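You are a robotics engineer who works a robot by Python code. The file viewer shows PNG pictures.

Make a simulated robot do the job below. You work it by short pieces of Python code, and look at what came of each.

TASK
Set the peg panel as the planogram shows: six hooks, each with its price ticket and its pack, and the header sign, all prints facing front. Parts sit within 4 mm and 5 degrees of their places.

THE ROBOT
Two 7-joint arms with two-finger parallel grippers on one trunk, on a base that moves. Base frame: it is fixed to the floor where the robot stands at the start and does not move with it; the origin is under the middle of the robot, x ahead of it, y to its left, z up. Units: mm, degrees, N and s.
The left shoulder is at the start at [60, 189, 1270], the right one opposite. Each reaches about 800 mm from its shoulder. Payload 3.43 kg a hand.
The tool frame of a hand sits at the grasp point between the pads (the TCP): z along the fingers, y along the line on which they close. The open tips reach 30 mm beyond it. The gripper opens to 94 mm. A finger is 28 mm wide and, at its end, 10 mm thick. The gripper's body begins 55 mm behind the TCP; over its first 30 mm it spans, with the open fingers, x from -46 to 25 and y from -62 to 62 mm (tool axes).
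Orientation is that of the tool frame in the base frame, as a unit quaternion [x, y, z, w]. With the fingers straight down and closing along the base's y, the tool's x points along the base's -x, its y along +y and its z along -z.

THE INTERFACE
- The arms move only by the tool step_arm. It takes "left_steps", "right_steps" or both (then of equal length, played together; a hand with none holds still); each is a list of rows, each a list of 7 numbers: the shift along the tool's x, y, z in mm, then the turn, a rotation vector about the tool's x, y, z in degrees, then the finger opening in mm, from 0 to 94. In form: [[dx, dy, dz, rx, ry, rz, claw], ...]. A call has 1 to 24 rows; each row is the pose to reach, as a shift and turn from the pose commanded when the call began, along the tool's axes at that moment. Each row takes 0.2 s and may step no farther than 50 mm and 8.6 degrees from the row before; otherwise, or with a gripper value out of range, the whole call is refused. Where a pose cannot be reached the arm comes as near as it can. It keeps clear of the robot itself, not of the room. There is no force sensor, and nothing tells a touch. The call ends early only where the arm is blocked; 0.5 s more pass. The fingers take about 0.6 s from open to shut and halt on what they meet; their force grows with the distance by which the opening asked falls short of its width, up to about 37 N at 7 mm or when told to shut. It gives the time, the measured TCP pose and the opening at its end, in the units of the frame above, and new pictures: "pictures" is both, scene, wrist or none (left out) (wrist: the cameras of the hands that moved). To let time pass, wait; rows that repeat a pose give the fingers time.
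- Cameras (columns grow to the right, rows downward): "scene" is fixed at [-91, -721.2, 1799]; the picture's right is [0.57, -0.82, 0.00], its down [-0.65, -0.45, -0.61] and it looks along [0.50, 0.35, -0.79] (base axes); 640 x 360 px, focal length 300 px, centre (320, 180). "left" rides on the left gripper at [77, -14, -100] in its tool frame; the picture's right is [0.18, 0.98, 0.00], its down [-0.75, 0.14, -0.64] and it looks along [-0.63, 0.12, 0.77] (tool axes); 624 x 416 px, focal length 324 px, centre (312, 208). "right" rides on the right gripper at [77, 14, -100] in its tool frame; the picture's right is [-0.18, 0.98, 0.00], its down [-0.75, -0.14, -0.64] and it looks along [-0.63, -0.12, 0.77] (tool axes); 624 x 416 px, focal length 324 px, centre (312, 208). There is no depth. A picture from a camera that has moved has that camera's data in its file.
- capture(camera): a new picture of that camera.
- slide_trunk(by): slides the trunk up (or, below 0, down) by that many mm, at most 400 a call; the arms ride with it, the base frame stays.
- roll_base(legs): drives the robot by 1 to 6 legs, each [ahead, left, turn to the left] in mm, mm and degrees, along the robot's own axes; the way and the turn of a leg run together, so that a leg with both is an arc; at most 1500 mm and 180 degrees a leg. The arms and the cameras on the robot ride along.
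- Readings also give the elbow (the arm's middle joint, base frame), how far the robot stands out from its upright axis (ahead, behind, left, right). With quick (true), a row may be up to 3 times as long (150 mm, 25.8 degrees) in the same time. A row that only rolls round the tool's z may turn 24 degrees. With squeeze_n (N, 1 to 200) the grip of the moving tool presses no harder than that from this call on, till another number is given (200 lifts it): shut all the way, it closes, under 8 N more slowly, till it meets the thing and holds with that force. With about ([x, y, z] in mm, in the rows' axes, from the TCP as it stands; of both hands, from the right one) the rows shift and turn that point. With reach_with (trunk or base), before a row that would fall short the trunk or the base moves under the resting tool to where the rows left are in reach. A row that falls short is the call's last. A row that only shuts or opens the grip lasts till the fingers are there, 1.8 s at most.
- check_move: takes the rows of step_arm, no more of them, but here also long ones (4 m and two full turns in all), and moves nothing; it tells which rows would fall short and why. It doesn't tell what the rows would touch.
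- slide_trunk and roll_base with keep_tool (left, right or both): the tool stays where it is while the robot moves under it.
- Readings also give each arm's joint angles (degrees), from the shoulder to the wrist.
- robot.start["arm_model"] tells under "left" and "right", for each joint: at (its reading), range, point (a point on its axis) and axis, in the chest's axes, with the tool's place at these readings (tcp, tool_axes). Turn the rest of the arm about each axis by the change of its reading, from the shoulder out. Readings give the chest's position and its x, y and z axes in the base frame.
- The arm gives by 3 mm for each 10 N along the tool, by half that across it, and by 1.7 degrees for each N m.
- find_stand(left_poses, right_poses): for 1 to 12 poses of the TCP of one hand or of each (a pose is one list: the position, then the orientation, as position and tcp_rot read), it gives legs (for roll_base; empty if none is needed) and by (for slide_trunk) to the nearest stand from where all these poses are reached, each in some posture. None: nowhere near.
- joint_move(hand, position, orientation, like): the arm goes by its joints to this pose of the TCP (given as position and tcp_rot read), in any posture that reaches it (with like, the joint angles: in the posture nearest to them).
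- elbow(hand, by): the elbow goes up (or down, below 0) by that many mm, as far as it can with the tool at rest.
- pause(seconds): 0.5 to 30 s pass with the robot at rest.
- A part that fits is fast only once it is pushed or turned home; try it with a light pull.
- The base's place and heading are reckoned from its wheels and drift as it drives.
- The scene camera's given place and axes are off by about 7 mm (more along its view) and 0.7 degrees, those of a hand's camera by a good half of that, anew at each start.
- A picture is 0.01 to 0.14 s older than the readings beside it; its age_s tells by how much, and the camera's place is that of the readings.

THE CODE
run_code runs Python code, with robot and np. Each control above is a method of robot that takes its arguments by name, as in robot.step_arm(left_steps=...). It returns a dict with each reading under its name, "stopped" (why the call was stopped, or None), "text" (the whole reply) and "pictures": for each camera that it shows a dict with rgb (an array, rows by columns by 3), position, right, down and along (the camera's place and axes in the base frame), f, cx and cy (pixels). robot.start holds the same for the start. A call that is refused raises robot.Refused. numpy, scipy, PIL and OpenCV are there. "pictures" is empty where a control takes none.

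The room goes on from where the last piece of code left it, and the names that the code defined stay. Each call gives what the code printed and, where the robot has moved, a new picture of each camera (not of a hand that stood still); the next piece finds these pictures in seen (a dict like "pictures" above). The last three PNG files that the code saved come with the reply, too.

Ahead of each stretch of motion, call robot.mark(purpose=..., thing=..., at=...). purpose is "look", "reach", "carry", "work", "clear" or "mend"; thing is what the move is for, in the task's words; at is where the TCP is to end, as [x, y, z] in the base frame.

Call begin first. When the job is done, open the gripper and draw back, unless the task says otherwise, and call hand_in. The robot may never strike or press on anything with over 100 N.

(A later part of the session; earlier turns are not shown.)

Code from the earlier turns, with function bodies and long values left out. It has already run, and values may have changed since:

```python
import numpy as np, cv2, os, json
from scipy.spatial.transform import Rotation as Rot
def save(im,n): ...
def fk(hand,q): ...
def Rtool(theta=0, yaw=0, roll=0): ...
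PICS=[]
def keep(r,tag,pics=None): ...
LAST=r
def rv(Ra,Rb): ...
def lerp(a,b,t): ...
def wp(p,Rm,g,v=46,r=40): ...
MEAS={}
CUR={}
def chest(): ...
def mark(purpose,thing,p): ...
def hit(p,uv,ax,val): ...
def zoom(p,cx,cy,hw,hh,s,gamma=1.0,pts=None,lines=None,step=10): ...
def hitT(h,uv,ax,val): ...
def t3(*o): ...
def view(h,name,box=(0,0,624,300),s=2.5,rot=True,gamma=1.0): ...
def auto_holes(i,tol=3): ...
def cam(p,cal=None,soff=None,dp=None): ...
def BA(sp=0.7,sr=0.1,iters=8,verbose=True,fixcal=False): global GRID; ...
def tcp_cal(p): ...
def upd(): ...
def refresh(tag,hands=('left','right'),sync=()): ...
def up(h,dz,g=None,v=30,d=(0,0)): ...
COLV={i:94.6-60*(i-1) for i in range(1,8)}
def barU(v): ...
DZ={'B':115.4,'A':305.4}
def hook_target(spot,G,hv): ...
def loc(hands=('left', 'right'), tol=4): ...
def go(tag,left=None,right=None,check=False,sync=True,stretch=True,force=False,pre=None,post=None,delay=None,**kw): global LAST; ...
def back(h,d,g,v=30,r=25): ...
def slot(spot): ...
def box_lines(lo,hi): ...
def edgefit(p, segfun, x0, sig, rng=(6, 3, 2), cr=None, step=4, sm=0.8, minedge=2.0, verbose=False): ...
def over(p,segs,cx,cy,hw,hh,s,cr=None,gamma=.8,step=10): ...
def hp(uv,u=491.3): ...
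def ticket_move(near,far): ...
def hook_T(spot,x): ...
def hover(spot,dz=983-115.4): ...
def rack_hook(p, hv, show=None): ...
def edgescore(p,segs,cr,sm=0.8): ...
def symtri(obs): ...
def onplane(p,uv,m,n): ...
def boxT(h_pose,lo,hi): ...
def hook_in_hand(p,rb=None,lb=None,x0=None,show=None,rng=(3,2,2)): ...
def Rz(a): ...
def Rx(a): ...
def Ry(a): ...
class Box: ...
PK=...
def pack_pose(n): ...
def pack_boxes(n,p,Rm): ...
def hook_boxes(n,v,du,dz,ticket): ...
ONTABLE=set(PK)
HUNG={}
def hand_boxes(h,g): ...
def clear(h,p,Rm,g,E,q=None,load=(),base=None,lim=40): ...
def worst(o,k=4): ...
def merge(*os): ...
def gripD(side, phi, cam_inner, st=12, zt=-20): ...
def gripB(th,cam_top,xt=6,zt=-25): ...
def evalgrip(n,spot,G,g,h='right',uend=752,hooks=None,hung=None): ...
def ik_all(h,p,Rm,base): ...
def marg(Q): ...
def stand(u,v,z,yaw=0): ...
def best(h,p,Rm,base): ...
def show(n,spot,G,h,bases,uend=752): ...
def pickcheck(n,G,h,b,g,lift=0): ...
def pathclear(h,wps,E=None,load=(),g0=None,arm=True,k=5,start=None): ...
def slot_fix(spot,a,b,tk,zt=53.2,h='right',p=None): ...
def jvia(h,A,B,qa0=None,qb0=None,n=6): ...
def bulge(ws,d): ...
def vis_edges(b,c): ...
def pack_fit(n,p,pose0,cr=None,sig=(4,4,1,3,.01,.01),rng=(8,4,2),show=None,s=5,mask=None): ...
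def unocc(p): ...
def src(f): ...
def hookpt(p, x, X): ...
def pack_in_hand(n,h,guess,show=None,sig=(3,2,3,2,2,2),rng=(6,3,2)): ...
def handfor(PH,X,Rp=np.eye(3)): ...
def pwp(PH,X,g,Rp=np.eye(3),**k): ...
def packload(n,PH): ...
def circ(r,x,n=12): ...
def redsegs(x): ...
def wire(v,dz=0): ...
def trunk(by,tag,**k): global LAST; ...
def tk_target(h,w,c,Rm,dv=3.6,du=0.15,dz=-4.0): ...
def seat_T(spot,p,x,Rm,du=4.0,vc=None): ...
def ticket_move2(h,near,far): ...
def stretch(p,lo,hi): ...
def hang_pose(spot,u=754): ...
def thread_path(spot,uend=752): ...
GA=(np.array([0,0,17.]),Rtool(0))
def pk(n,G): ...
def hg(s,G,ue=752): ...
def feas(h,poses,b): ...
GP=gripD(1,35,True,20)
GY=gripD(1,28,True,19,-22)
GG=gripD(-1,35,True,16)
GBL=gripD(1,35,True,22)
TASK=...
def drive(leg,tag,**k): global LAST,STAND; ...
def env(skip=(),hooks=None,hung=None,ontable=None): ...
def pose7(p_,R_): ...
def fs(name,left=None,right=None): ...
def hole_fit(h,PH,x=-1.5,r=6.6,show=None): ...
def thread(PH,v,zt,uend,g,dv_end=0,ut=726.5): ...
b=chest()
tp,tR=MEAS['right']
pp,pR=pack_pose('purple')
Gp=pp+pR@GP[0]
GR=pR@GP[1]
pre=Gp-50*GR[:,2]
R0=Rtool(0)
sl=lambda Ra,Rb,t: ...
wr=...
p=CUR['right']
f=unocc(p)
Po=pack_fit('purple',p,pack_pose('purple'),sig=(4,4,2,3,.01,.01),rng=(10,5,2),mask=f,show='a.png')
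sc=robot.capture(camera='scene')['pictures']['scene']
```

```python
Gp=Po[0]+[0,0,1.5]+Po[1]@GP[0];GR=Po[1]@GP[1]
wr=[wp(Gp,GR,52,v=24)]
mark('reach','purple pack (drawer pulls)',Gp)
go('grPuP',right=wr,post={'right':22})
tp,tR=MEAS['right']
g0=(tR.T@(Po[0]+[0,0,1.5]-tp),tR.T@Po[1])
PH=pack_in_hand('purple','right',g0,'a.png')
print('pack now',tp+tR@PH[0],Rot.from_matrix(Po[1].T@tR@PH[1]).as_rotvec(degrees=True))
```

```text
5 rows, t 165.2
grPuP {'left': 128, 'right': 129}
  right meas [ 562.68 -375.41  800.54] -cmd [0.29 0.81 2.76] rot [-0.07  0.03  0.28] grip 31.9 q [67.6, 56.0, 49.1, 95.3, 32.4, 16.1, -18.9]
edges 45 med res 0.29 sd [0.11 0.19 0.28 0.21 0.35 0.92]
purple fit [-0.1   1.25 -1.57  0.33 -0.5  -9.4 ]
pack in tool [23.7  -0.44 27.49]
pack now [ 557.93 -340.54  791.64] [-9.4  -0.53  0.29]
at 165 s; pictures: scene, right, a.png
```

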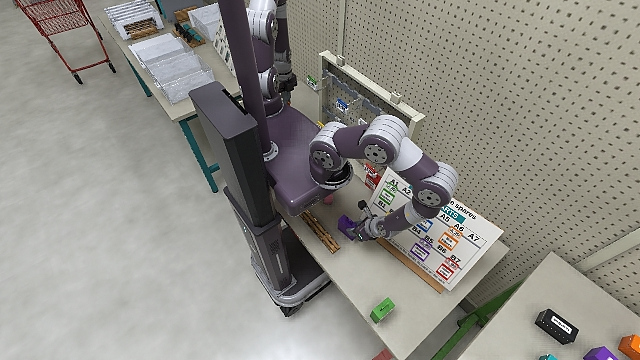

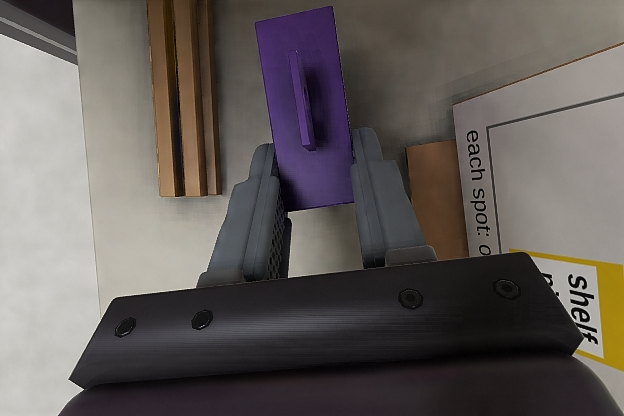

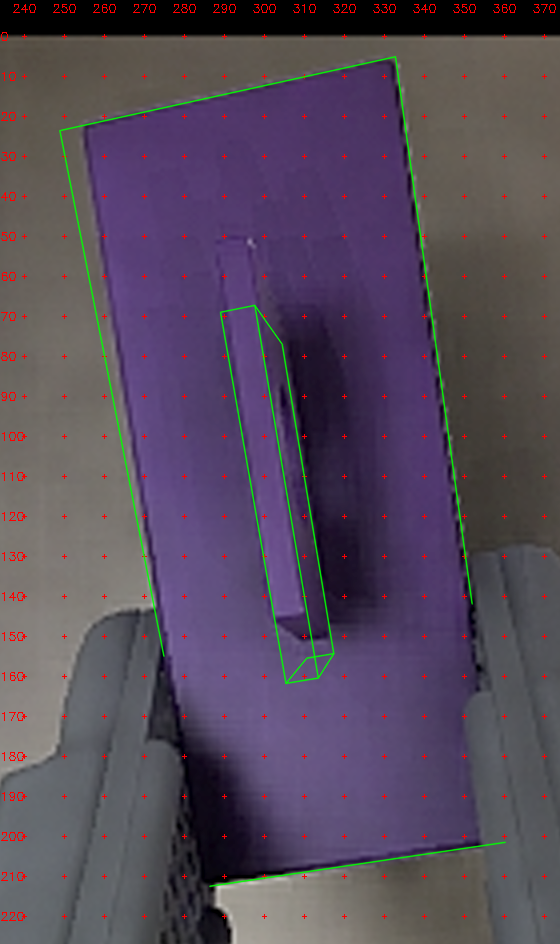

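```python
PD=16.5;TW=15.5
def pack_boxes(n,p,Rm):
    w=PK[n][3]/2;return [Box(n,(-PD,-w,-74.3),(PD,w,0),p,Rm),Box(n+'tab',(-1.5,-TW,0),(1.5,TW,24),p,Rm)]
for w_ in (78.5,79.5,80.5):
    PK['purple']=PK['purple'][:3]+(w_,)
    P1=pack_fit('purple',PICS[127],pack_pose('purple'),sig=(4,4,2,3,.01,.01),rng=(6,3,2),mask=unocc(PICS[127]));print(P1[0])
    PH=pack_in_hand('purple','right',g0,None,sig=(3,2,3,1,.3,.3));print(w_,'pack now',tp+tR@PH[0])
PK['purple']=PK['purple'][:3]+(79.5,)
PH=pack_in_hand('purple','right',g0,'a.png',sig=(3,2,3,1,.3,.3))
```

```text
edges 51 med res 0.37 sd [0.09 0.21 0.81 0.21 0.01 0.01]
purple fit [-0.78  0.22  1.4  -0.63 -0.    0.  ]
[ 558.01 -340.21  795.7 ]
edges 47 med res 0.24 sd [0.1  0.11 0.56 0.2  0.34 0.32]
purple fit [-0.28  0.7  -0.81 -0.29 -0.2  -0.06]
pack in tool [24.59 -0.26 27.18]
78.5 pack now [ 558.04 -339.97  792.4 ]
edges 52 med res 0.46 sd [0.11 0.19 0.87 0.22 0.01 0.01]
purple fit [-0.78 -0.29  1.47 -0.52 -0.    0.  ]
[ 557.93 -339.71  795.77]
edges 53 med res 0.31 sd [0.08 0.11 0.36 0.24 0.22 0.52]
purple fit [-0.5  -0.05  1.1  -0.15  0.05 -0.19]
pack in tool [26.3  -0.05 26.04]
79.5 pack now [ 558.16 -339.2   794.32]
edges 52 med res 0.47 sd [0.1  0.23 0.89 0.23 0.01 0.01]
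purple fit [-0.78 -0.83  1.27 -0.58 -0.    0.  ]
[ 557.86 -339.17  795.57]
edges 53 med res 0.22 sd [0.06 0.09 0.26 0.16 0.23 0.31]
purple fit [-0.33 -0.37 -0.35 -0.23 -0.11 -0.06]
pack in tool [25.73 -0.22 27.42]
80.5 pack now [ 557.96 -338.91  792.86]
edges 53 med res 0.31 sd [0.08 0.11 0.36 0.24 0.22 0.52]
purple fit [-0.5  -0.05  1.1  -0.15  0.05 -0.19]
pack in tool [26.3  -0.05 26.04]
at 165 s; pictures: a.png
```

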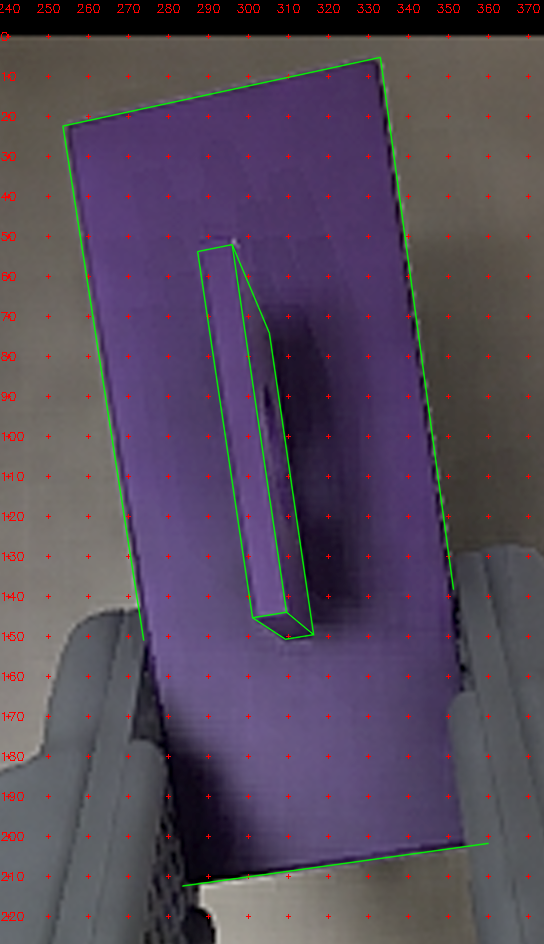

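```python
import time
from scipy.optimize import minimize
ONTABLE.discard('purple');PHP=PH
def surf(b,st=16):
    g=[np.linspace(-h,h,max(2,int(np.ceil(2*h/st))+1)) for h in b.h];P=np.array(np.meshgrid(*g)).reshape(3,-1).T
    return P[(np.abs(np.abs(P)-b.h)<1e-6).any(1)]@b.R.T+b.c
def chestboxes(base=None):
    c,Rc=base or chest();return [Box('chestplate',(-110,-262,-192),(145,262,-98),c,Rc),Box('column',(-240,-110,-1100),(-98,110,100),c,Rc)]
def sdE(E,X):
    C=np.array([b.c for b in E]);Rs=np.array([b.R for b in E]);Hs=np.array([b.h for b in E])
    L=np.abs(np.einsum('nej,ejk->nek',X[:,None,:]-C[None],Rs))-Hs[None]
    return np.linalg.norm(np.maximum(L,0),axis=2)+np.minimum(L.max(2),0)
class Fast:
    def __init__(s,h,g,load,E,base=None,cm=10):
        s.h=h;s.b=base or chest();s.E=E+chestboxes(s.b);s.P=np.vstack([surf(b) for b in list(hand_boxes(h,g))+list(load)]).astype(np.float32)
        s.off=np.array([cm if b.n in('chestplate','column') else 0 for b in s.E])
        s.C=np.array([b.c for b in s.E])
    def pose(s,p,Rm,q=None):
        near=sdE(s.E,(p-40*Rm[:,2])[None])[0]<190;E=[b for b,k in zip(s.E,near) if k]
        d=np.full(len(s.E),99.)
        if E: d[near]=sdE(E,s.P@Rm.T+p).min(0)
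        d=np.minimum(d,(sdE(s.E,p-np.array([130,165,205])[:,None]*Rm[:,2])-np.array([42,45,52])[:,None]).min(0))
        if q is not None:
            c,Rc=s.b;pts=[Rc@x+c for x in fk(s.h,q)[2]]
            d=np.minimum(d,(sdE(s.E,np.linspace(pts[5],pts[4],7))-np.linspace(48,60,7)[:,None]).min(0))
        return d-s.off
    def path(s,poses,q0=None):
        q=np.array(LAST[s.h+'_joint angles'] if q0 is None else q0,float);D=[];Qs=[]
        for p,Rm in poses:
            Q=ik_all(s.h,p,Rm,s.b)
            if len(Q): q=Q[(np.abs(Q-q)*[1,1,2,1,1,1,1]).sum(1).argmin()];Qs.append(q)
            else: Qs.append(None)
            D.append(s.pose(p,Rm,q if len(Q) else None))
        return np.array(D),Qs
    def report(s,poses,q0=None):
        D,Qs=s.path(poses,q0)
        for (p,Rm),d,q in zip(poses,D,Qs):
            i=d.argsort()[:2];print(np.round(p).astype(int),[(s.E[k].n,round(float(d[k]))) for k in i],None if q is None else np.round(q).astype(int).tolist())
def poly(K,n=4):
    out=[]
    for A,B in zip(K[:-1],K[1:]): out+=[lerp((A[0],A[1],0),(B[0],B[1],0),t)[:2] for t in np.linspace(0,1,n+1)[1:]]
    return out
def optpath(F,knots,x0,n=3,want=30,maxfev=500,q0=None,step=None):
    def cost(x):
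        K=knots(x);P=poly(K,n);D,Qs=F.path(P,q0);d=D.min(1)
        L=sum(np.hypot(np.linalg.norm(B[0]-A[0]),np.linalg.norm(rv(A[1],B[1]))*4) for A,B in zip(K[:-1],K[1:]))
        Q=[q for q in Qs if q is not None];jq=np.abs(np.diff(Q,axis=0)).max(1).sum() if len(Q)>1 else 0
        return (np.maximum(want-d,0)**2).sum()*.3+L*.15+jq*.15+300*(len(Qs)-len(Q))+sum(max(0,8-marg(q[None])[0])**2*.3 for q in Q)
    t=time.time();x0=np.array(x0,float);S0=np.vstack([x0,x0+np.diag(step if step is not None else np.full(len(x0),15.))])
    r=minimize(cost,x0,method='Nelder-Mead',options=dict(maxfev=maxfev,initial_simplex=S0,adaptive=True));print('cost',cost(x0),'->',r.fun,round(time.time()-t),'s');return r.x
F=Fast('right',33,packload('purple',PH),env())
P0p=(tp+tR@PH[0],tR@PH[1])
def knots(x):
    K=[handfor(PH,P0p[0]+[0,0,35],P0p[1])]
    for k,yw in enumerate((230,275,320)): K.append(handfor(PH,x[4*k:4*k+3],Rz(yw)@Rx(x[4*k+3])))
    return K+[handfor(PH,[678,-144.5,872])]
x0=[575,-305,850,10, 575,-270,860,15, 630,-215,900,10]
t=time.time();F.report(poly(knots(x0),3));print(time.time()-t)
```

```text
[ 576 -359  845] [('chestplate', 10), ('table', 40)] [55, 41, 56, 102, 33, 14, -21]
[ 589 -343  854] [('chestplate', 1), ('table', 44)] [42, 35, 60, 103, 36, 11, -24]
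[ 602 -327  863] [('chestplate', -4), ('plano', 35)] [27, 32, 60, 106, 38, 8, -26]
[ 604 -307  867] [('chestplate', -10), ('postR', 31)] [15, 27, 64, 105, 35, 7, -26]
[ 606 -287  871] [('chestplate', -14), ('A6holder', 16)] [2, 26, 64, 107, 35, 5, -28]
[ 608 -267  876] [('A6holder', -22), ('chestplate', -17)] [-10, 24, 64, 108, 24, 4, -19]
[ 623 -241  888] [('A6holder', -37), ('A6upwire', -24)] [-22, 21, 64, 104, 1, 13, 1]
[ 638 -215  900] [('A6holder', -40), ('chestplate', -22)] [-32, 18, 64, 99, -5, 22, 2]
[ 652 -188  913] [('A4holder', -44), ('A4ticket', -40)] [-39, 17, 64, 93, -9, 31, -2]
[ 661 -162  901] [('A4holder', -39), ('A4ticket', -35)] [-47, 23, 64, 84, -14, 37, -3]
[ 669 -135  890] [('A4holder', -20), ('A4ticket', -17)] [-54, 28, 64, 75, -18, 44, -6]
[ 678 -108  878] [('B5holder', 6), ('B5ticket', 11)] [-59, 34, 64, 65, -23, 50, -11]
0.0935366153717041
at 165 s; pictures: none, as the robot has not moved
```

```python
sc=keep(LAST,'chest',{'scene':robot.capture(camera='scene')['pictures']['scene']})['scene']
c,Rc=chest();print(c)
def outline(z): 
    P=[(-110,-262),(145,-262),(145,262),(-110,262)];return [(c+Rc@np.array([*P[i],z]),c+Rc@np.array([*P[(i+1)%4],z])) for i in range(4)]
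sh=[(c+Rc@np.array([59,-189,z1]),c+Rc@np.array([59,-189,z2])) for z1,z2 in ((-150,-100),(-100,0))]
save(over(sc,outline(-98)+outline(-192)+sh,310,150,80,90,6,step=20),'a.png')
for j in robot.start['arm_model']['right']['joints'] if 'joints' in robot.start['arm_model']['right'] else []: print(j)
print(robot.start['arm_model']['right'])
```

```text
[ 438.39 -104.42 1220.6 ]
{'at': [-2.97, -5.89, -0.6, 131.48, 0.0, 55.0, 2.97], 'range': [[-129.0, 129.0], [-18.0, 155.0], [-26.0, 95.0], [2.0, 147.0], [-164.0, 164.0], [-115.0, 55.0], [-172.0, 172.0]], 'point': [[59.0, -188.5, -99.5], [58.9, -188.5, 0.5], [42.5, -189.3, 158.4], [58.9, -188.4, 320.1], [149.6, -183.7, 298.9], [300.1, -175.9, 193.6], [300.2, -175.9, 123.6]], 'axis': [[0.0009, -0.0003, -1.0], [-0.0518, 0.9987, -0.0003], [-0.0518, 0.9987, -0.0003], [-0.0518, 0.9987, -0.0003], [0.8186, 0.0423, -0.5728], [-0.0519, 0.9987, -0.0004], [0.0009, -0.0003, -1.0]], 'slides': [False, False, False, False, False, False, False], 'tcp': [300.3, -176.0, -11.4], 'tool_axes': [[-1.0, -0.0001, -0.0009], [-0.0001, 1.0, -0.0003], [0.0009, -0.0003, -1.0]]}
at 165 s; pictures: a.png
```

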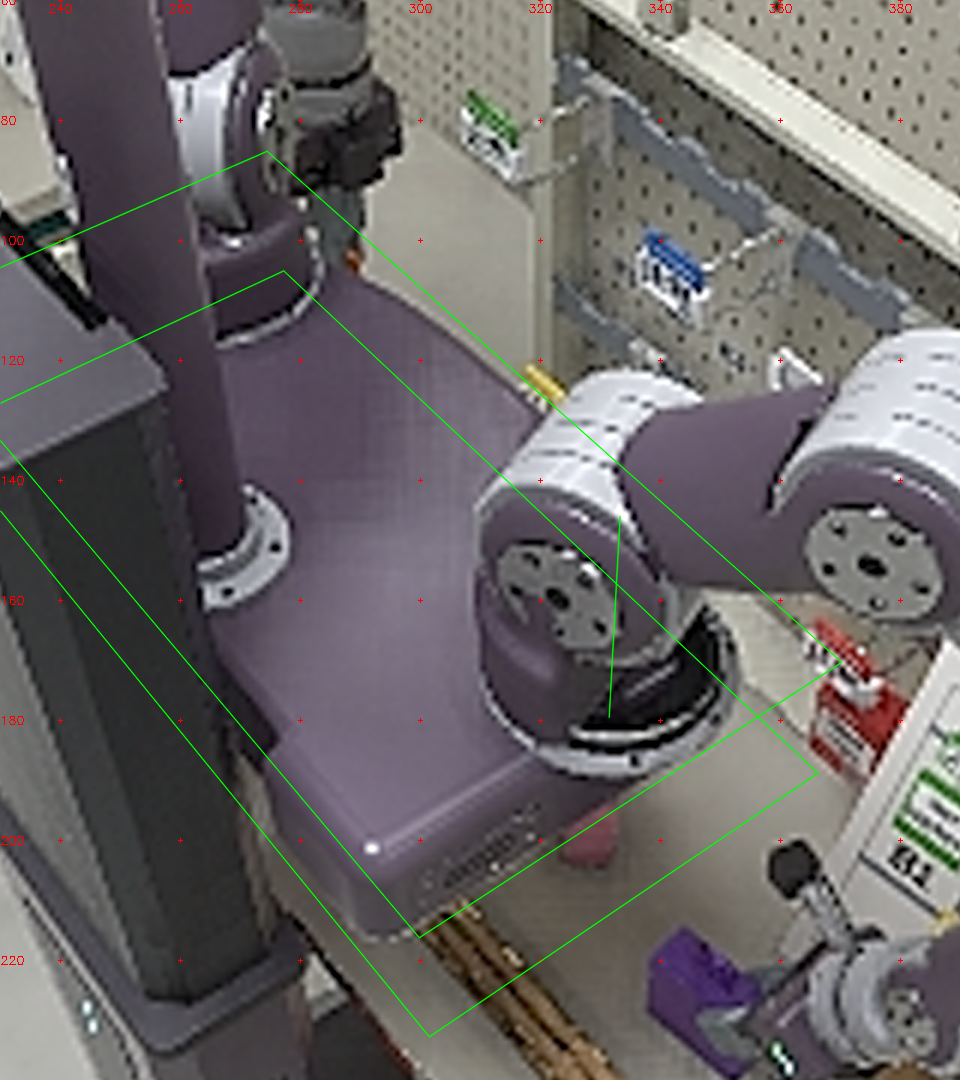

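```python
for q in ((284,104),(291,108),(298,112.5),(310,121),(321,130),(292,201),(317,187),(277,185),(351,170),(336,189)):
    print(q,Rc.T@(hit(sc,q,2,c[2]-102)-c))
for dz in (-160,-170,-180): print(dz,Rc.T@(hit(sc,(293,216),2,c[2]+dz)-c),Rc.T@(hit(sc,(338,190),2,c[2]+dz)-c))
```

```text
(284, 104) [ 114.57  152.24 -102.  ]
(291, 108) [ 122.    118.74 -102.  ]
(298, 112.5) [ 127.72   83.9  -102.  ]
(310, 121) [ 134.81   23.14 -102.  ]
(321, 130) [ 137.46  -34.49 -102.  ]
(292, 201) [ -97.93 -207.3  -102.  ]
(317, 187) [ -14.65 -211.59 -102.  ]
(277, 185) [-100.94 -136.09 -102.  ]
(351, 170) [ 103.24 -223.84 -102.  ]
(336, 189) [  23.72 -250.03 -102.  ]
-160 [-106.66 -217.67 -160.  ] [  54.56 -226.42 -160.  ]
-170 [-103.88 -212.43 -170.  ] [  59.49 -221.3  -170.  ]
-180 [-101.11 -207.18 -180.  ] [  64.41 -216.17 -180.  ]
at 165 s; pictures: none, as the robot has not moved
```

```python
def chestboxes(base=None):
    c,Rc=base or chest();return [Box('chestplate',(-110,-225,-178),(140,225,-98),c,Rc),Box('column',(-240,-110,-1100),(-98,110,100),c,Rc)]
def armclear(h,p_,R_,b,E,sg=None):
    # per posture: joint margin, clearance of forearm to things, to chest
    Q=ik_all(h,p_,R_,b)
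    if sg is not None: Q=Q[Q[:,5]*sg>-5]
    out=[];CB=chestboxes(b)
    for q in Q:
        pts=[b[1]@x+b[0] for x in fk(h,q)[2]];X=np.linspace(pts[5],pts[4],8);r=np.linspace(48,60,8)[:,None]
        d=(sdE(E,X)-r).min(0);out.append((marg(q[None])[0],d.min(),(sdE(CB,X)-r).min(),E[d.argmin()].n,q))
    return out
def summ(h,poses,b,E):
    r=[]
    for p_,R_ in poses:
        o=[x for x in armclear(h,p_,R_,b,E) if x[0]>3]
        if not o: return None
        o.sort(key=lambda x:abs(x[4][2]-15)-x[0]*.3);r.append(o[0])
    return min(x[0] for x in r),min(x[1] for x in r),min(x[2] for x in r)
E_=env(skip=('yellow',),hung={'red':'B7','orange':'A6','purple':'B5'})
for ub in (360,385,410,438):
  for vb in (-105,-55,-5,45):
    s='%d %4d '%(ub,vb)
    for k in ('puHang','yePick','yeHang'):
        s+='| '+k
        for z in (1160,1220,1280):
            r=summ('right',TASK[k][1],stand(ub,vb,z),E_);s+='      .     ' if r is None else ' (%2d,%3d,%3d)'%r
    print(s)
```

```text
360 -105 | puHang ( 8,-22,127) ( 7,-17,116) ( 9,-16,105)| yePick (22,  4,250) (22,  3,239)      .     | yeHang      .           .           .     
360  -55 | puHang (10, -9,132) (10, -4,125) ( 9, -3,120)| yePick (18, -2,252) (17, -5,244)      .     | yeHang      .           .           .     
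360   -5 | puHang (10,  0,136) (13,  4,134) (14,  3,134)| yePick      .           .           .     | yeHang ( 4,-48,124) ( 5,-50,107) ( 6,-50, 91)
360   45 | puHang (14,  5,140) (16,  0,141) (17, -1,144)| yePick      .           .           .     | yeHang ( 9,-42,129) (11,-38,117) (11,-36,107)
385 -105 | puHang ( 6,-17,106) (10,-11, 97) ( 9,-10, 90)| yePick (25, 10,247) (27, 10,238) (21,  4,221)| yeHang      .           .           .     
385  -55 | puHang ( 9, -5,110) (10,  0,106) (11,  2,103)| yePick (20,  6,252) (20,  4,240)      .     | yeHang      .           .           .     
385   -5 | puHang (13,  4,114) (15,  1,114) (17, -1,117)| yePick (15, -4,252)      .           .     | yeHang ( 4,-51,104) ( 6,-47, 90) ( 6,-46, 76)
385   45 | puHang (16,  0,116) (19, -4,116) (20, -6,122)| yePick      .           .           .     | yeHang (10,-38,108) (11,-33, 98) (11,-31, 90)
410 -105 | puHang ( 8,-12, 84) ( 6, -6, 77) ( 7, -5, 71)| yePick (29, 15,243) (31, 15,234) (29, 12,224)| yeHang      .           .           .     
410  -55 | puHang (10,  0, 88) (13,  5, 85) (14,  2, 85)| yePick (23, 11,249) (24, 10,240) (16,  4,220)| yeHang      .           .           .     
410   -5 | puHang (15,  2, 90) (18, -3, 91) (19, -5, 95)| yePick (17,  6,254) (16,  1,240)      .     | yeHang ( 5,-48, 83) ( 6,-43, 70) ( 6,-41, 59)
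410   45 | puHang (19, -3, 92) (21,-11, 91) (22,-15,100)| yePick (13, -8,256)      .           .     | yeHang (10,-34, 86) (12,-28, 78) (14,-25, 72)
438 -105 | puHang ( 6, -7, 59) ( 9, -1, 53) (11,  1, 49)| yePick (32, 19,237) (32, 20,229) (32, 19,222)| yeHang      .           .           .     
438  -55 | puHang (13,  5, 61) (16,  1, 61) (17, -1, 62)| yePick (25, 16,245) (27, 16,237) (25, 13,226)| yeHang      .           .           .     
438   -5 | puHang (18, -2, 64) (21, -8, 63) (22,-12, 69)| yePick (19, 11,253) (20, 11,243) (17,  6,229)| yeHang ( 4,-43, 59) ( 7,-37, 48) ( 9,-34, 38)
438   45 | puHang (17,-11, 63) (23,-22, 63) (24,-27, 75)| yePick (14,  4,258) (14,  0,249)      .     | yeHang (12,-29, 60) (15,-22, 54) (17,-20, 50)
at 165 s; pictures: none, as the robot has not moved
```

```python
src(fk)
q=LAST['right_joint angles'];pts=[Rc@x+c for x in fk('right',q)[2]];print(np.round(pts))
segs=[(pts[i],pts[i+1]) for i in range(len(pts)-1)]+[(pts[-1],MEAS['right'][0])]
cs=cam(sc)[0]
def ring(P,r):
    d=P-cs;d/=np.linalg.norm(d);a=np.cross(d,[0,0,1]);a/=np.linalg.norm(a);b_=np.cross(d,a);t=np.linspace(0,2*np.pi,25);X=P+r*(np.cos(t)[:,None]*a+np.sin(t)[:,None]*b_);return list(zip(X[:-1],X[1:]))
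segs+=ring(pts[5],50)+ring((pts[4]+pts[5])/2,40)+ring(pts[6],40)+ring(pts[3],60)
save(over(sc,segs,400,185,80,75,7,step=20),'a.png');save(zoom(sc,400,185,80,75,7,.8,step=200),'b.png')
```

```text
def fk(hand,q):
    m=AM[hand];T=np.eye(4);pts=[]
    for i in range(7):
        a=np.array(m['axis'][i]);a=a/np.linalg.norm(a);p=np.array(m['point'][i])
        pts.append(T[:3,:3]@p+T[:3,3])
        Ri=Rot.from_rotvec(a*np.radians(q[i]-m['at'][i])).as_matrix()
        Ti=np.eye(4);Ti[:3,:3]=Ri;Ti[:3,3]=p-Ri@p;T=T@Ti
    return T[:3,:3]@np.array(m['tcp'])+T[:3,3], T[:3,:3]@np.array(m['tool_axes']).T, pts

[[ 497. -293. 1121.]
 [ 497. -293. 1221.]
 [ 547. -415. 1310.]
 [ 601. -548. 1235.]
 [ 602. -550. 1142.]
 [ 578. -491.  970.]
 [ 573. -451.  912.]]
at 165 s; pictures: a.png, b.png
```

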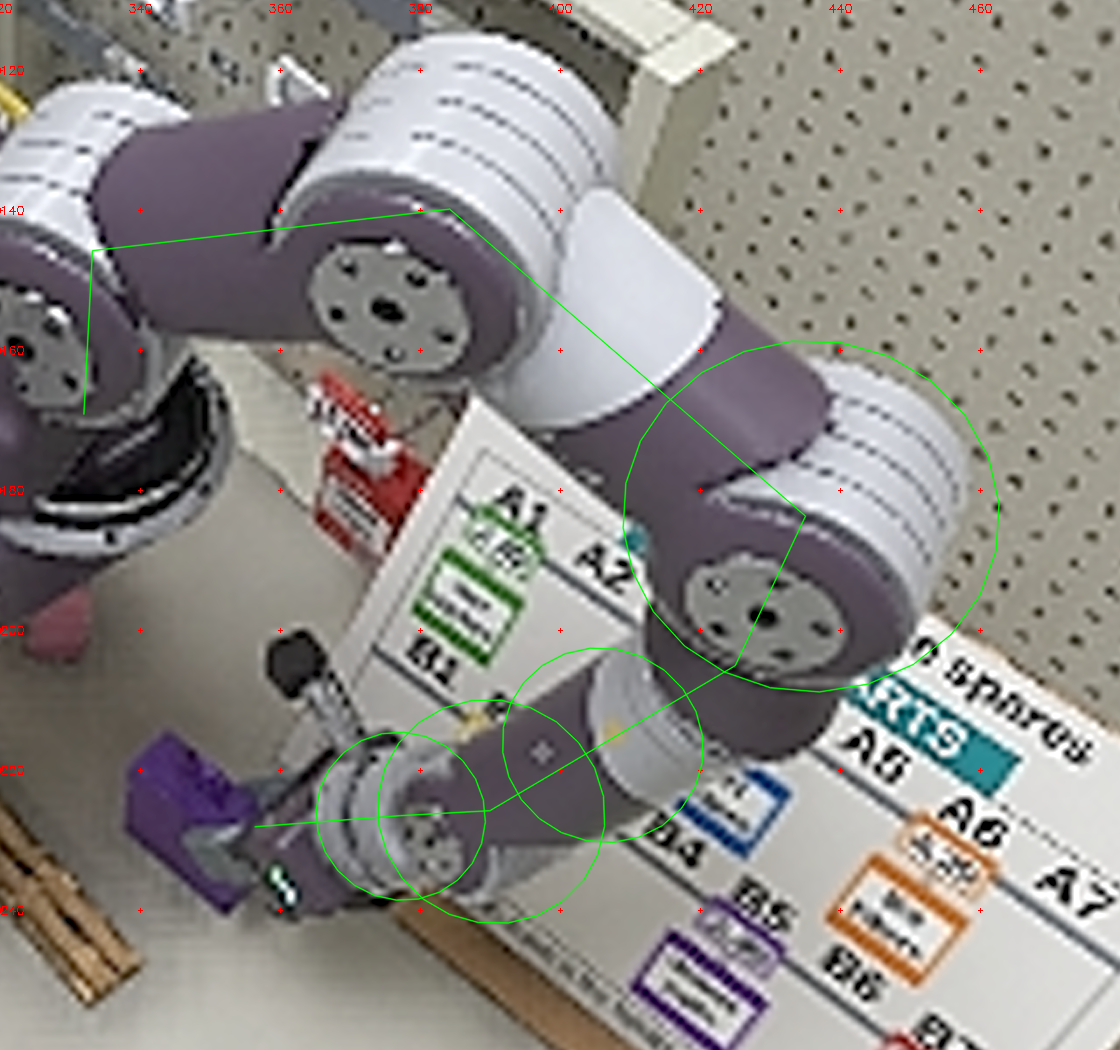

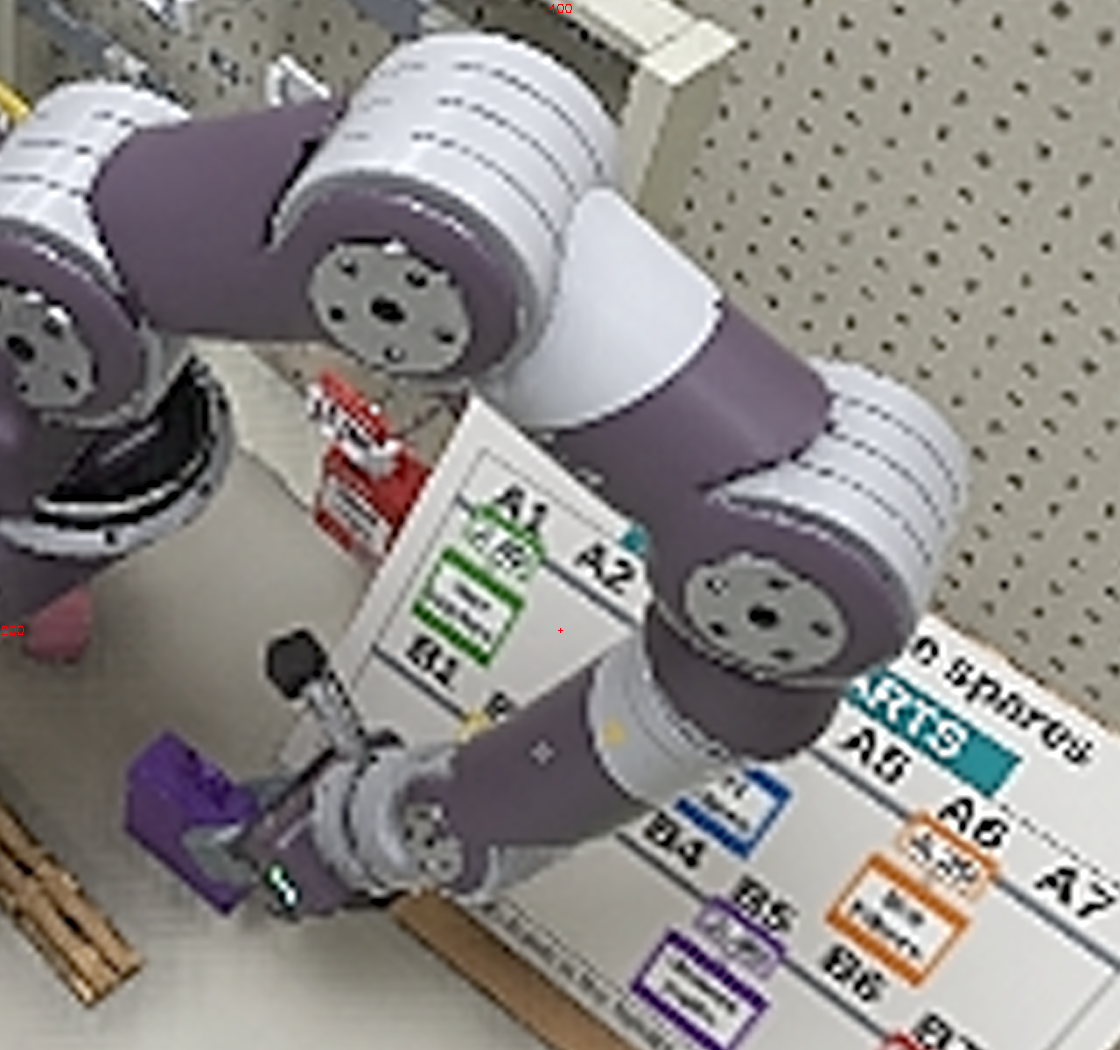

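```python
FR=np.array([43,39,38,38,38,40,43,44.])[:,None]
def armclear(h,p_,R_,b,E,sg=None):
    Q=ik_all(h,p_,R_,b)
    if sg is not None: Q=Q[Q[:,5]*sg>-5]
    out=[];CB=chestboxes(b)
    for q in Q:
        pts=[b[1]@x+b[0] for x in fk(h,q)[2]];X=np.linspace(pts[5],pts[4],8)
        d=np.minimum((sdE(E,X)-FR).min(0),sdE(E,pts[3][None])[0]-62);out.append((marg(q[None])[0],d.min(),(sdE(CB,X)-FR).min(),E[d.argmin()].n,q))
    return out
def hangposes(PH,spot,ue,Rp=np.eye(3),u0=692):
    v=COLV[int(spot[1])]+.8;z=877.5-115.4+DZ[spot[0]];hole=Rp@np.array([0,0,11.9])
    return [handfor(PH,np.array(X)-hole,Rp) for X in ([u0,v,z+1],[727,v,z],[738,v,z-4.6],[ue,v,z-8])]
def PHof(G): return (-G[1].T@G[0],G[1].T)
def rng_(h,poses,b,E):
    r=[]
    for p_,R_ in poses:
        o=[x for x in armclear(h,p_,R_,b,E,1) if x[0]>2]
        if not o: return '        .        '
        r.append((max(x[0] for x in o),min(x[1] for x in o),max(x[1] for x in o),min(o,key=lambda x:x[1])[3]))
    w=min(r,key=lambda x:x[1]);return '(%2d,%3d..%3d %-4s)'%(min(x[0] for x in r),w[1],min(x[2] for x in r),w[3][:4])
for pit in (0,-10):
  print('pitch',pit)
  for ub,vb in ((360,-105),(360,-40),(360,30),(400,-105),(400,-40),(400,30),(438,-105),(438,-40),(438,30)):
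    print(ub,vb,'purple',' '.join(rng_('right',hangposes(PH,'B5',748,Ry(pit)),stand(ub,vb,z),E_) for z in (1160,1220,1280,1340)))
PHY=PHof(GY)
for pit in (0,-10,-18):
  print('pitch',pit)
  for ub,vb in ((360,50),(360,150),(360,250),(438,50),(438,150),(438,250)):
    print(ub,vb,'yellow',' '.join(rng_('right',hangposes(PHY,'B2',747,Ry(pit)),stand(ub,vb,z),E_) for z in (1160,1220,1280,1340)))
```

```text
pitch 0
360 -105 purple         .         ( 3,  1..  3 A4ti) ( 4,  0..  5 A4ti) ( 3,  0..  2 A4ti)
360 -40 purple ( 9,  3.. 13 A4ho) (11,  3.. 17 A4ho) (13,  4.. 19 A4ho) (12,  2.. 18 A4ho)
360 30 purple (15,  7.. 21 A4ho) (17,  5.. 21 A4ho) (18,  6.. 21 A4ho) (18,  6.. 21 A4ho)
400 -105 purple ( 5,  0..  5 A4ti) ( 8,  0.. 11 A4ti) ( 9,  1.. 13 A4ti) ( 8,  0.. 11 A4ti)
400 -40 purple (13,  2.. 19 A4ti) (16,  1.. 21 A4ti) (17,  3.. 21 A4ho) (17,  2.. 21 A4ti)
400 30 purple (19,  4.. 21 A4ho) (21,  7.. 21 A4ho) (22,  5.. 21 beam) (22,  5.. 21 beam)
438 -105 purple ( 8,  1.. 12 A4ti) (12,  1.. 18 A4ho) (13,  1.. 20 A4ho) (13,  0.. 19 A4ti)
438 -40 purple (16,  1.. 21 A4ti) (20,  0.. 21 A4ti) (21,  2.. 21 A4ho) (21,  1.. 21 A4ti)
438 30 purple (22,  5.. 21 beam) (24, -4.. 20 beam) (25, -9.. 21 beam) (25, -8.. 21 beam)
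pitch -10
360 -105 purple ( 5,  3..  6 A4ho) ( 8,  3..  9 A4ho) ( 9,  3.. 10 A4ho) ( 8,  3..  9 A4ho)
360 -40 purple (13,  7.. 17 A4ho) (15,  7.. 20 A4ho) (16,  7.. 21 A4ho) (15,  7.. 21 A4ho)
360 30 purple (17, 14.. 21 A4ho) (19, 14.. 21 A4ho) (19, 13.. 21 A1ho) (19, 13.. 21 A1ho)
400 -105 purple ( 9,  0.. 10 A4ho) (11,  1.. 14 A4ho) (12,  0.. 16 A4ho) (12,  1.. 15 A4ho)
400 -40 purple (15,  5.. 21 A4ho) (18,  4.. 21 A4ho) (19,  5.. 21 A4ho) (18,  5.. 21 A4ho)
400 30 purple (19, 12.. 21 A4ho) (20,  9.. 21 A1ho) (20,  6.. 21 A1ti) (20,  7.. 21 A1ti)
438 -105 purple (11,  0.. 15 A4ho) (14,  0.. 20 A4ho) (16,  0.. 21 A4ho) (15,  0.. 21 A4ho)
438 -40 purple (18,  3.. 21 A4ho) (21,  3.. 21 A4ho) (21,  4.. 21 A4ho) (21,  3.. 21 A4ho)
438 30 purple (21,  7.. 21 A1ho) (22, -1.. 21 A1ti) (22, -5.. 21 A1ti) (22, -4.. 21 A1ti)
pitch 0
360 50 yellow ( 6,-27..-21 A1ti) ( 9,-27..-16 A1ti) (10,-27..-15 A1ti) ( 9,-27..-16 A1ti)
360 150 yellow (18,-19.. -5 A1ho) (21,-19.. -1 A1ho) (23,-19..  1 A1ho) (22,-19..  1 A1ho)
360 250 yellow (24, -9..  2 A1ho) (26, -8..  4 A1ho) (27, -7..  5 A1ho) (27, -7..  5 A1ho)
438 50 yellow (14,-29..-10 A1ti) (18,-30.. -5 A1ti) (20,-28.. -2 A1ti) (20,-30.. -2 A1ti)
438 150 yellow (25,-22..  3 A1ti) (29,-16..  6 A1ti) (30,-14..  7 A1ho) (30,-16..  7 A1ho)
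438 250 yellow (28, -6..  7 A1ho) (29,-14..  7 post) (29,-18..  7 post) (29,-18..  7 post)
pitch -10
360 50 yellow (12,-13..-12 A1ho) (15,-14..-11 A1ho) (16,-14..-10 A1ho) (15,-14..-11 A1ho)
360 150 yellow (22, -7.. -3 A1ho) (24, -7..  0 A1ho) (25, -8..  1 A1ho) (25, -8..  1 A1ho)
360 250 yellow (25, -1..  2 A1ho) (25, -1..  4 A1ho) (25, -1..  5 A1ho) (25, -1..  5 A1ho)
438 50 yellow (18,-19.. -8 A1ho) (21,-19.. -4 A1ho) (22,-19.. -1 A1ho) (22,-19.. -2 A1ho)
438 150 yellow (26,-12..  5 A1ho) (27,-11..  8 A1ho) (28, -9..  9 A1ho) (28,-10..  9 A1ho)
438 250 yellow (25, -3..  9 A1ho) (25, -1..  9 post) (25, -4..  8 post) (25, -4..  8 post)
pitch -18
360 50 yellow (14,  2..  5 A1ho) (16,  2..  5 A1ho) (17,  1..  5 A1ho) (16,  1..  5 A1ho)
360 150 yellow (21,  4..  9 A1ho) (22,  4..  7 A1ho) (22,  4..  7 A1ho) (22,  4..  7 A1ho)
360 250 yellow (22,  6.. 11 A1ho) (22,  6..  9 A1ho) (22,  6..  8 A1ho) (22,  6..  9 A1ho)
438 50 yellow (18, -1..  1 A1ho) (20, -1..  3 A1ho) (21, -1..  5 A1ho) (21, -1..  4 A1ho)
438 150 yellow (23,  2..  9 A1ho) (23,  2.. 12 A1ho) (23,  2.. 13 A1ho) (23,  2.. 13 A1ho)
438 250 yellow (22,  6.. 12 A1ho) (22,  6.. 13 A1ho) (21,  6.. 13 A1ho) (21,  6.. 13 A1ho)
at 165 s; pictures: none, as the robot has not moved
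```

```python
def rng2(h,poses,b,E,sg=None):
    r=[]
    for p_,R_ in poses:
        o=[x for x in armclear(h,p_,R_,b,E,sg) if x[0]>2]
        if not o: return '           .            '
        r.append((max(x[0] for x in o),min(x[1] for x in o),max(x[1] for x in o),min(o,key=lambda x:x[1])[3],min(x[2] for x in o)))
    w=min(r,key=lambda x:x[1]);return '(%2d,%3d..%3d %-5s c%3d)'%(min(x[0] for x in r),w[1],min(x[2] for x in r),w[3][:5],min(x[4] for x in r))
GL55=gripD(1,55,True,14,-26)
for ub,vb in ((385,-60),(400,-40),(400,-10),(415,-30)):
    print('---',ub,vb)
    for nm,h,ps in (('yePick28','right',pk('yellow',GY)),('yePick15','right',pk('yellow',gripD(1,15,True,16,-22))),('yePickTop','right',pk('yellow',GA)),('puHang','right',hangposes(PH,'B5',748)),('puHang-6','right',hangposes(PH,'B5',748,Ry(-6))),
       ('yeHangL55','left',hangposes(PHof(GL55),'B2',747)),('grPick','right',pk('green',GG)),('grHang','right',hangposes(PHof(GG),'A1',748)),('blPick','left',pk('blue',GBL)),('blHang','left',hangposes(PHof(GBL),'A4',748)),('orTk','left',TASK['orTk'][1])):
        print('%-9s'%nm,' '.join(rng2(h,ps,stand(ub,vb,z),E_) for z in (1160,1220,1290,1360)))
```

```text
--- 385 -60
yePick28  (22,  5.. 22 plano c231) (22,  9.. 21 plano c231)            .                        .            
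yePick15  (12, 23.. 31 postR c237) (14, 23.. 30 postR c237) ( 6, 27.. 29 postR c233)            .            
yePickTop ( 3,-24..-17 postR c253) ( 3,-24..-17 postR c248) ( 3,-23..-22 postR c244)            .            
puHang    (14,-12.. 13 A4hol c104) (14,-12.. 18 A4hol c 82) (15,-10.. 20 A4hol c 60) (15, -5.. 18 A4hol c 69)
puHang-6  (14, -3.. 15 A4hol c 92) (14, -3.. 19 A4hol c 74) (15, -3.. 21 A4hol c 52) (14, -2.. 19 A4hol c 56)
yeHangL55 (10, 48.. 48 postL c122) ( 8, 43.. 48 postL c124) ( 9, 47.. 48 postL c106) ( 7, 48.. 48 postL c103)
grPick    (26,140..141 plano c201) (26,140..141 plano c201) (25,140..141 plano c208) (24,140..141 plano c217)
grHang    (28, 30.. 30 beam  c193) (33, 30.. 30 beam  c155) (27, 30.. 30 beam  c126) (28, 30.. 30 beam  c108)
blPick    (25,-13..  3 A1hol c114) (26,-13.. -2 A1hol c112) (32,-13.. -1 A1hol c104) (26,-13..  1 A1hol c 94)
blHang    (18, 24.. 24 clipL c193) (22, 24.. 24 clipL c155) (20, 24.. 24 clipL c128) (20, 24.. 24 clipL c116)
orTk                 .                        .             ( 5,135..135 clipR c209) (16,135..135 clipR c169)
--- 400 -40
yePick28  (21,  8.. 23 plano c233) (22, 12.. 22 plano c233)            .                        .            
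yePick15  (12, 15.. 24 postR c231) (15, 15.. 24 postR c231) ( 9, 21.. 24 postR c236)            .            
yePickTop            .                        .                        .                        .            
puHang    (15,-10.. 19 A4hol c 95) (16, -8.. 21 A4hol c 80) (17, -7.. 21 A4hol c 59) (16, -4.. 21 A4hol c 58)
puHang-6  (15, -2.. 20 A4hol c 82) (17, -1.. 21 A4hol c 69) (19, -1.. 21 A4hol c 51) (18,  0.. 21 A4hol c 45)
yeHangL55 ( 7, 42.. 48 postL c119) ( 7, 42.. 48 postL c118) ( 9, 42.. 48 postL c108) ( 5, 46.. 48 postL c104)
grPick    (28,140..141 plano c212) (28,140..141 plano c213) (27,140..141 plano c219) (27,140..141 plano c224)
grHang    (24, 30.. 30 beam  c182) (28, 30.. 30 beam  c142) (26, 30.. 30 beam  c113) (26, 30.. 30 beam  c 98)
blPick    (24,-15.. -2 A1hol c103) (30,-15.. -6 A1hol c106) (36,-15.. -5 A1hol c100) (30,-15.. -1 A1hol c 84)
blHang    (16, 24.. 24 clipL c183) (21, 24.. 24 clipL c143) (21, 24.. 24 clipL c113) (21, 24.. 24 clipL c104)
orTk                 .                        .             ( 4,135..135 clipR c198) (15,135..135 clipR c157)
--- 400 -10
yePick28  (18,  8.. 20 plano c247) (18, 13.. 18 plano c249)            .                        .            
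yePick15  ( 8, 11.. 18 postR c248) ( 9, 13.. 18 postR c247)            .                        .            
yePickTop            .                        .                        .                        .            
puHang    (17, -4.. 21 A4hol c 97) (18, -1.. 21 A4hol c 85) (20, -2.. 21 A4hol c 68) (19,  2.. 21 A4hol c 56)
puHang-6  (17,  1.. 21 A4hol c 84) (20,  3.. 21 A4hol c 74) (21,  3.. 21 A4hol c 60) (20,  4.. 21 A4hol c 49)
yeHangL55 ( 7, 39.. 48 postL c111) ( 7, 39.. 48 postL c118) ( 9, 39.. 48 postL c109) ( 6, 42.. 48 postL c 84)
grPick    (28,140..141 plano c237) (28,140..141 plano c237) (29,140..141 plano c239)            .            
grHang    (21, 30.. 30 beam  c182) (25, 30.. 30 beam  c142) (24, 30.. 30 beam  c113) (24, 30.. 30 beam  c100)
blPick    (22,-20.. -1 A1hol c102) (28,-20.. -7 A1hol c105) (35,-20.. -4 A1hol c 99) (29,-20.. -1 A1hol c 83)
blHang    (18, 24.. 24 clipL c183) (22, 24.. 24 clipL c143) (22, 24.. 24 clipL c113) (22, 24.. 24 clipL c102)
orTk                 .                        .                        .             (11,135..135 clipR c157)
--- 415 -30
yePick28  (22,  9.. 25 plano c228) (22, 15.. 25 plano c228)            .                        .            
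yePick15  (14,  9.. 20 postR c226) (16,  9.. 20 postR c226) (12, 12.. 20 postR c225)            .            
yePickTop            .                        .                        .                        .            
puHang    (16, -8.. 21 A4hol c 85) (18, -4.. 21 A4hol c 72) (20, -5.. 21 A4hol c 55) (19,  0.. 21 A4tic c 49)
puHang-6  (17, -1.. 21 A4hol c 70) (19,  0.. 21 A4hol c 61) (21,  0.. 21 A4hol c 46) (20,  1.. 21 A4hol c 35)
yeHangL55 ( 7, 42.. 48 postL c101) (10, 42.. 48 postL c113) ( 9, 42.. 48 postL c106) ( 5, 42.. 48 postL c 94)
grPick    (29,140..141 plano c215) (29,140..141 plano c216) (28,140..141 plano c229) (28,140..140 plano c234)
grHang    (20, 30.. 30 beam  c173) (26, 30.. 30 beam  c130) (25, 30.. 30 beam  c 98) (25, 30.. 30 beam  c 87)
blPick    (24,-19.. -8 postL c 90) (32,-23.. -8 postL c 91) (39,-18.. -8 postL c 96) (36,-17.. -4 A1hol c 81)
blHang    (15, 24.. 24 clipL c173) (20, 24.. 24 clipL c130) (21, 24.. 24 clipL c 98) (21, 24.. 24 clipL c 91)
orTk                 .                        .             ( 4,135..135 clipR c187) (15,135..135 clipR c143)
at 165 s; pictures: none, as the robot has not moved
```

```python
for b in (stand(438,-104,1220),stand(390,-55,1220),stand(390,-20,1220)):
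  for Rp,nm in ((np.eye(3),'plain'),(Ry(-6),'pitch'),(Ry(-6)@Rx(-6),'pitch+more lean'),(Ry(-6)@Rx(6),'pitch+less lean')):
    ps=hangposes(PH,'B5',747,Rp);p_,R_=ps[-1]
    o=armclear('right',p_,R_,b,E_,1)
    hc=worst(merge(*[clear('right',a_,b_,34+(10 if i==3 else 0),env(skip=('B5lowwire',)),load=packload('purple',PH)) for i,(a_,b_) in enumerate(ps)]),3)
    print(b[0],nm,[(int(x[4][2]),int(x[0]),int(x[1])) for x in o[::2]],hc)
```

```text
[ 438. -104. 1220.] plain [(-24, 12, 18), (-16, 12, 18), (-8, 12, 18), (0, 12, 18), (8, 11, 17), (16, 10, 15), (24, 9, 13), (32, 8, 10), (40, 6, 7), (48, 4, 3), (56, 2, 0)] [('finger', 'B5holder', 8.6), ('block', 'barB', 9.5), ('purpletab', 'B5holder', 12.6)]
[ 438. -104. 1220.] pitch [(-24, 14, 18), (-16, 14, 19), (-8, 14, 19), (0, 14, 18), (8, 13, 17), (16, 12, 16), (24, 11, 14), (32, 10, 12), (40, 8, 9), (48, 7, 6), (56, 4, 2), (64, 2, -1)] [('finger', 'B5holder', 6.8), ('finger', 'B5ticket', 11.4), ('block', 'barB', 12.5)]
[ 438. -104. 1220.] pitch+more lean [(-24, 6, 12), (-16, 6, 11), (-8, 6, 11), (0, 6, 12), (8, 5, 13), (16, 4, 14), (24, 3, 15), (32, 2, 17), (40, 0, 15)] [('wrist', 'B2ticket', -1.0), ('wrist', 'B2holder', 8.1), ('finger', 'B5holder', 10.3)]
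[ 438. -104. 1220.] pitch+less lean [(-24, 21, 4), (-16, 22, 4), (-8, 22, 4), (0, 21, 4), (8, 21, 3), (16, 20, 2), (24, 19, 1), (32, 18, 0), (40, 16, -2), (48, 15, -5), (56, 13, -7), (64, 10, -11), (72, 8, -14), (80, 5, -17), (88, 1, -19)] [('finger', 'B5holder', 3.5), ('finger', 'B5ticket', 8.0), ('purpletab', 'B5holder', 11.0)]
[ 390.  -55. 1220.] plain [(-24, 13, 20), (-16, 13, 20), (-8, 13, 20), (0, 13, 20), (8, 12, 19), (16, 12, 17), (24, 11, 15), (32, 9, 13), (40, 8, 10), (48, 6, 8), (56, 4, 4), (64, 1, 0)] [('finger', 'B5holder', 8.6), ('block', 'barB', 9.5), ('purpletab', 'B5holder', 12.6)]
[ 390.  -55. 1220.] pitch [(-24, 15, 20), (-16, 15, 20), (-8, 15, 20), (0, 15, 20), (8, 15, 19), (16, 14, 19), (24, 13, 17), (32, 12, 15), (40, 11, 13), (48, 9, 10), (56, 7, 7), (64, 5, 4), (72, 2, 1)] [('finger', 'B5holder', 6.8), ('finger', 'B5ticket', 11.4), ('block', 'barB', 12.5)]
[ 390.  -55. 1220.] pitch+more lean [(-24, 8, 9), (-16, 8, 9), (-8, 8, 9), (0, 8, 9), (8, 7, 10), (16, 6, 11), (24, 6, 12), (32, 4, 14), (40, 3, 16), (48, 1, 18)] [('wrist', 'B2ticket', -1.0), ('wrist', 'B2holder', 8.1), ('finger', 'B5holder', 10.3)]
[ 390.  -55. 1220.] pitch+less lean [(-24, 22, 5), (-16, 22, 5), (-8, 22, 5), (0, 22, 5), (8, 22, 4), (16, 21, 3), (24, 20, 2), (32, 19, 1), (40, 18, 0), (48, 17, -2), (56, 15, -4), (64, 13, -7), (72, 10, -9), (80, 7, -11), (88, 4, -12)] [('finger', 'B5holder', 3.5), ('finger', 'B5ticket', 8.0), ('purpletab', 'B5holder', 11.0)]
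[ 390.  -20. 1220.] plain [(-24, 16, 23), (-16, 17, 23), (-8, 17, 23), (0, 16, 24), (8, 16, 24), (16, 15, 23), (24, 14, 22), (32, 13, 20), (40, 12, 18), (48, 10, 15), (56, 8, 12), (64, 6, 8), (72, 4, 5), (80, 1, 1)] [('finger', 'B5holder', 8.6), ('block', 'barB', 9.5), ('purpletab', 'B5holder', 12.6)]
[ 390.  -20. 1220.] pitch [(-24, 18, 19), (-16, 18, 19), (-8, 18, 19), (0, 18, 19), (8, 18, 20), (16, 17, 20), (24, 16, 21), (32, 15, 21), (40, 14, 19), (48, 13, 17), (56, 11, 14), (64, 9, 11), (72, 7, 8), (80, 4, 5), (88, 2, 3)] [('finger', 'B5holder', 6.8), ('finger', 'B5ticket', 11.4), ('block', 'barB', 12.5)]
[ 390.  -20. 1220.] pitch+more lean [(-24, 11, 5), (-16, 11, 4), (-8, 11, 4), (0, 11, 5), (8, 11, 5), (16, 10, 6), (24, 9, 7), (32, 8, 9), (40, 7, 10), (48, 5, 12), (56, 4, 14), (64, 2, 17)] [('wrist', 'B2ticket', -1.0), ('wrist', 'B2holder', 8.1), ('finger', 'B5holder', 10.3)]
[ 390.  -20. 1220.] pitch+less lean [(-24, 22, 8), (-16, 25, 9), (-8, 25, 9), (0, 25, 8), (8, 24, 8), (16, 24, 7), (24, 23, 6), (32, 22, 5), (40, 21, 4), (48, 20, 2), (56, 18, 0), (64, 17, -2), (72, 14, -4), (80, 12, -6), (88, 9, -8)] [('finger', 'B5holder', 3.5), ('finger', 'B5ticket', 8.0), ('purpletab', 'B5holder', 11.0)]
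at 165 s; pictures: none, as the robot has not moved
```

```python
def _pose(s,p,Rm,q=None):
    near=sdE(s.E,(p-40*Rm[:,2])[None])[0]<190;E=[b for b,k in zip(s.E,near) if k]
    d=np.full(len(s.E),99.)
    if E: d[near]=sdE(E,s.P@Rm.T+p).min(0)
    d=np.minimum(d,(sdE(s.E,p-np.array([130,165,205])[:,None]*Rm[:,2])-np.array([38,38,43])[:,None]).min(0))
    if q is not None:
        c,Rc=s.b;pts=[Rc@x+c for x in fk(s.h,q)[2]]
        d=np.minimum(d,(sdE(s.E,np.linspace(pts[5],pts[4],8))-FR).min(0));d=np.minimum(d,sdE(s.E,pts[3][None])[0]-62)
    return d-s.off
Fast.pose=_pose
def _path(s,poses,q0=None):
    q=np.array(LAST[s.h+'_joint angles'] if q0 is None else q0,float);D=[];Qs=[]
    for p,Rm in poses:
        Q=ik_all(s.h,p,Rm,s.b)
        if len(Q): q=Q[((np.abs(Q-q)*[1,.3,.3,.3,1,1,1]).sum(1)+1.0*abs(Q[:,2]-s.q3)).argmin()];Qs.append(q)
        else: Qs.append(None)
        D.append(s.pose(p,Rm,q if len(Q) else None))
    return np.array(D),Qs
Fast.path=_path;Fast.q3=28
S3=stand(390,-50,1220);dS=S3[0]-chest()[0];dS[2]=0
F=Fast('right',33,packload('purple',PH),env(),base=S3,cm=15)
def knots(x):
    K=[handfor(PH,P0p[0]+[0,0,60]+dS,P0p[1])]
    for k,yw in enumerate((232,275,318)): K.append(handfor(PH,x[4*k:4*k+3],Rz(yw)@Rx(x[4*k+3])))
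    return K+[handfor(PH,[x[12],-144.5,x[13]]),handfor(PH,[690,-144.5,867])]
x0=[510,-265,850,5, 520,-240,860,10, 570,-210,900,5, 660,895]
xs=optpath(F,knots,x0,maxfev=700,step=[20,20,15,8]*3+[10,10]);print(np.round(xs))
F.report(poly(knots(xs),3))
```

```text
cost 3808.527283183824 -> 2195.466580999346 68 s
[ 543. -276.  851.    1.  533. -237.  838.   16.  567. -203.  894.    1.  651.  907.]
[ 533 -313  860] [('chestplate', 15), ('rail', 16)] [55, 56, 28, 118, 33, 14, -21]
[ 552 -306  859] [('rail', 15), ('chestplate', 15)] [43, 55, 28, 116, 23, 15, -14]
[ 571 -298  858] [('rail', 19), ('chestplate', 20)] [31, 55, 28, 114, 12, 17, -6]
[ 570 -277  856] [('rail', 15), ('chestplate', 19)] [21, 54, 28, 119, 18, 7, -16]
[ 568 -256  855] [('chestplate', 14), ('A6holder', 17)] [10, 41, 48, 111, 16, 3, -17]
[ 566 -234  854] [('A6holder', 12), ('chestplate', 13)] [-3, 35, 56, 110, 12, -3, -14]
[ 575 -215  870] [('pink', -1), ('chestplate', 2)] [-15, 32, 56, 107, -18, 9, 14]
[ 583 -195  886] [('chestplate', -5), ('A4ticket', 0)] [-25, 45, 32, 119, -22, 14, 15]
[ 591 -176  901] [('chestplate', -2), ('A4holder', 0)] [-34, 45, 28, 117, -19, 24, 6]
[ 611 -153  905] [('pinktab', 6), ('A4holder', 6)] [-41, 45, 28, 112, -24, 29, 4]
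[ 631 -131  909] [('pinktab', 10), ('A4holder', 23)] [-47, 44, 28, 108, -30, 34, 1]
[ 651 -108  914] [('pinktab', 27), ('B5holder', 28)] [-51, 44, 28, 105, -37, 37, -2]
[ 664 -108  900] [('B5holder', 15), ('B5ticket', 17)] [-49, 47, 28, 102, -38, 37, -3]
[ 677 -108  887] [('B5holder', 5), ('B5ticket', 9)] [-47, 50, 28, 98, -39, 38, -4]
[ 690 -108  873] [('B5holder', 10), ('B5ticket', 14)] [-46, 53, 28, 94, -40, 38, -5]
at 165 s; pictures: none, as the robot has not moved
```

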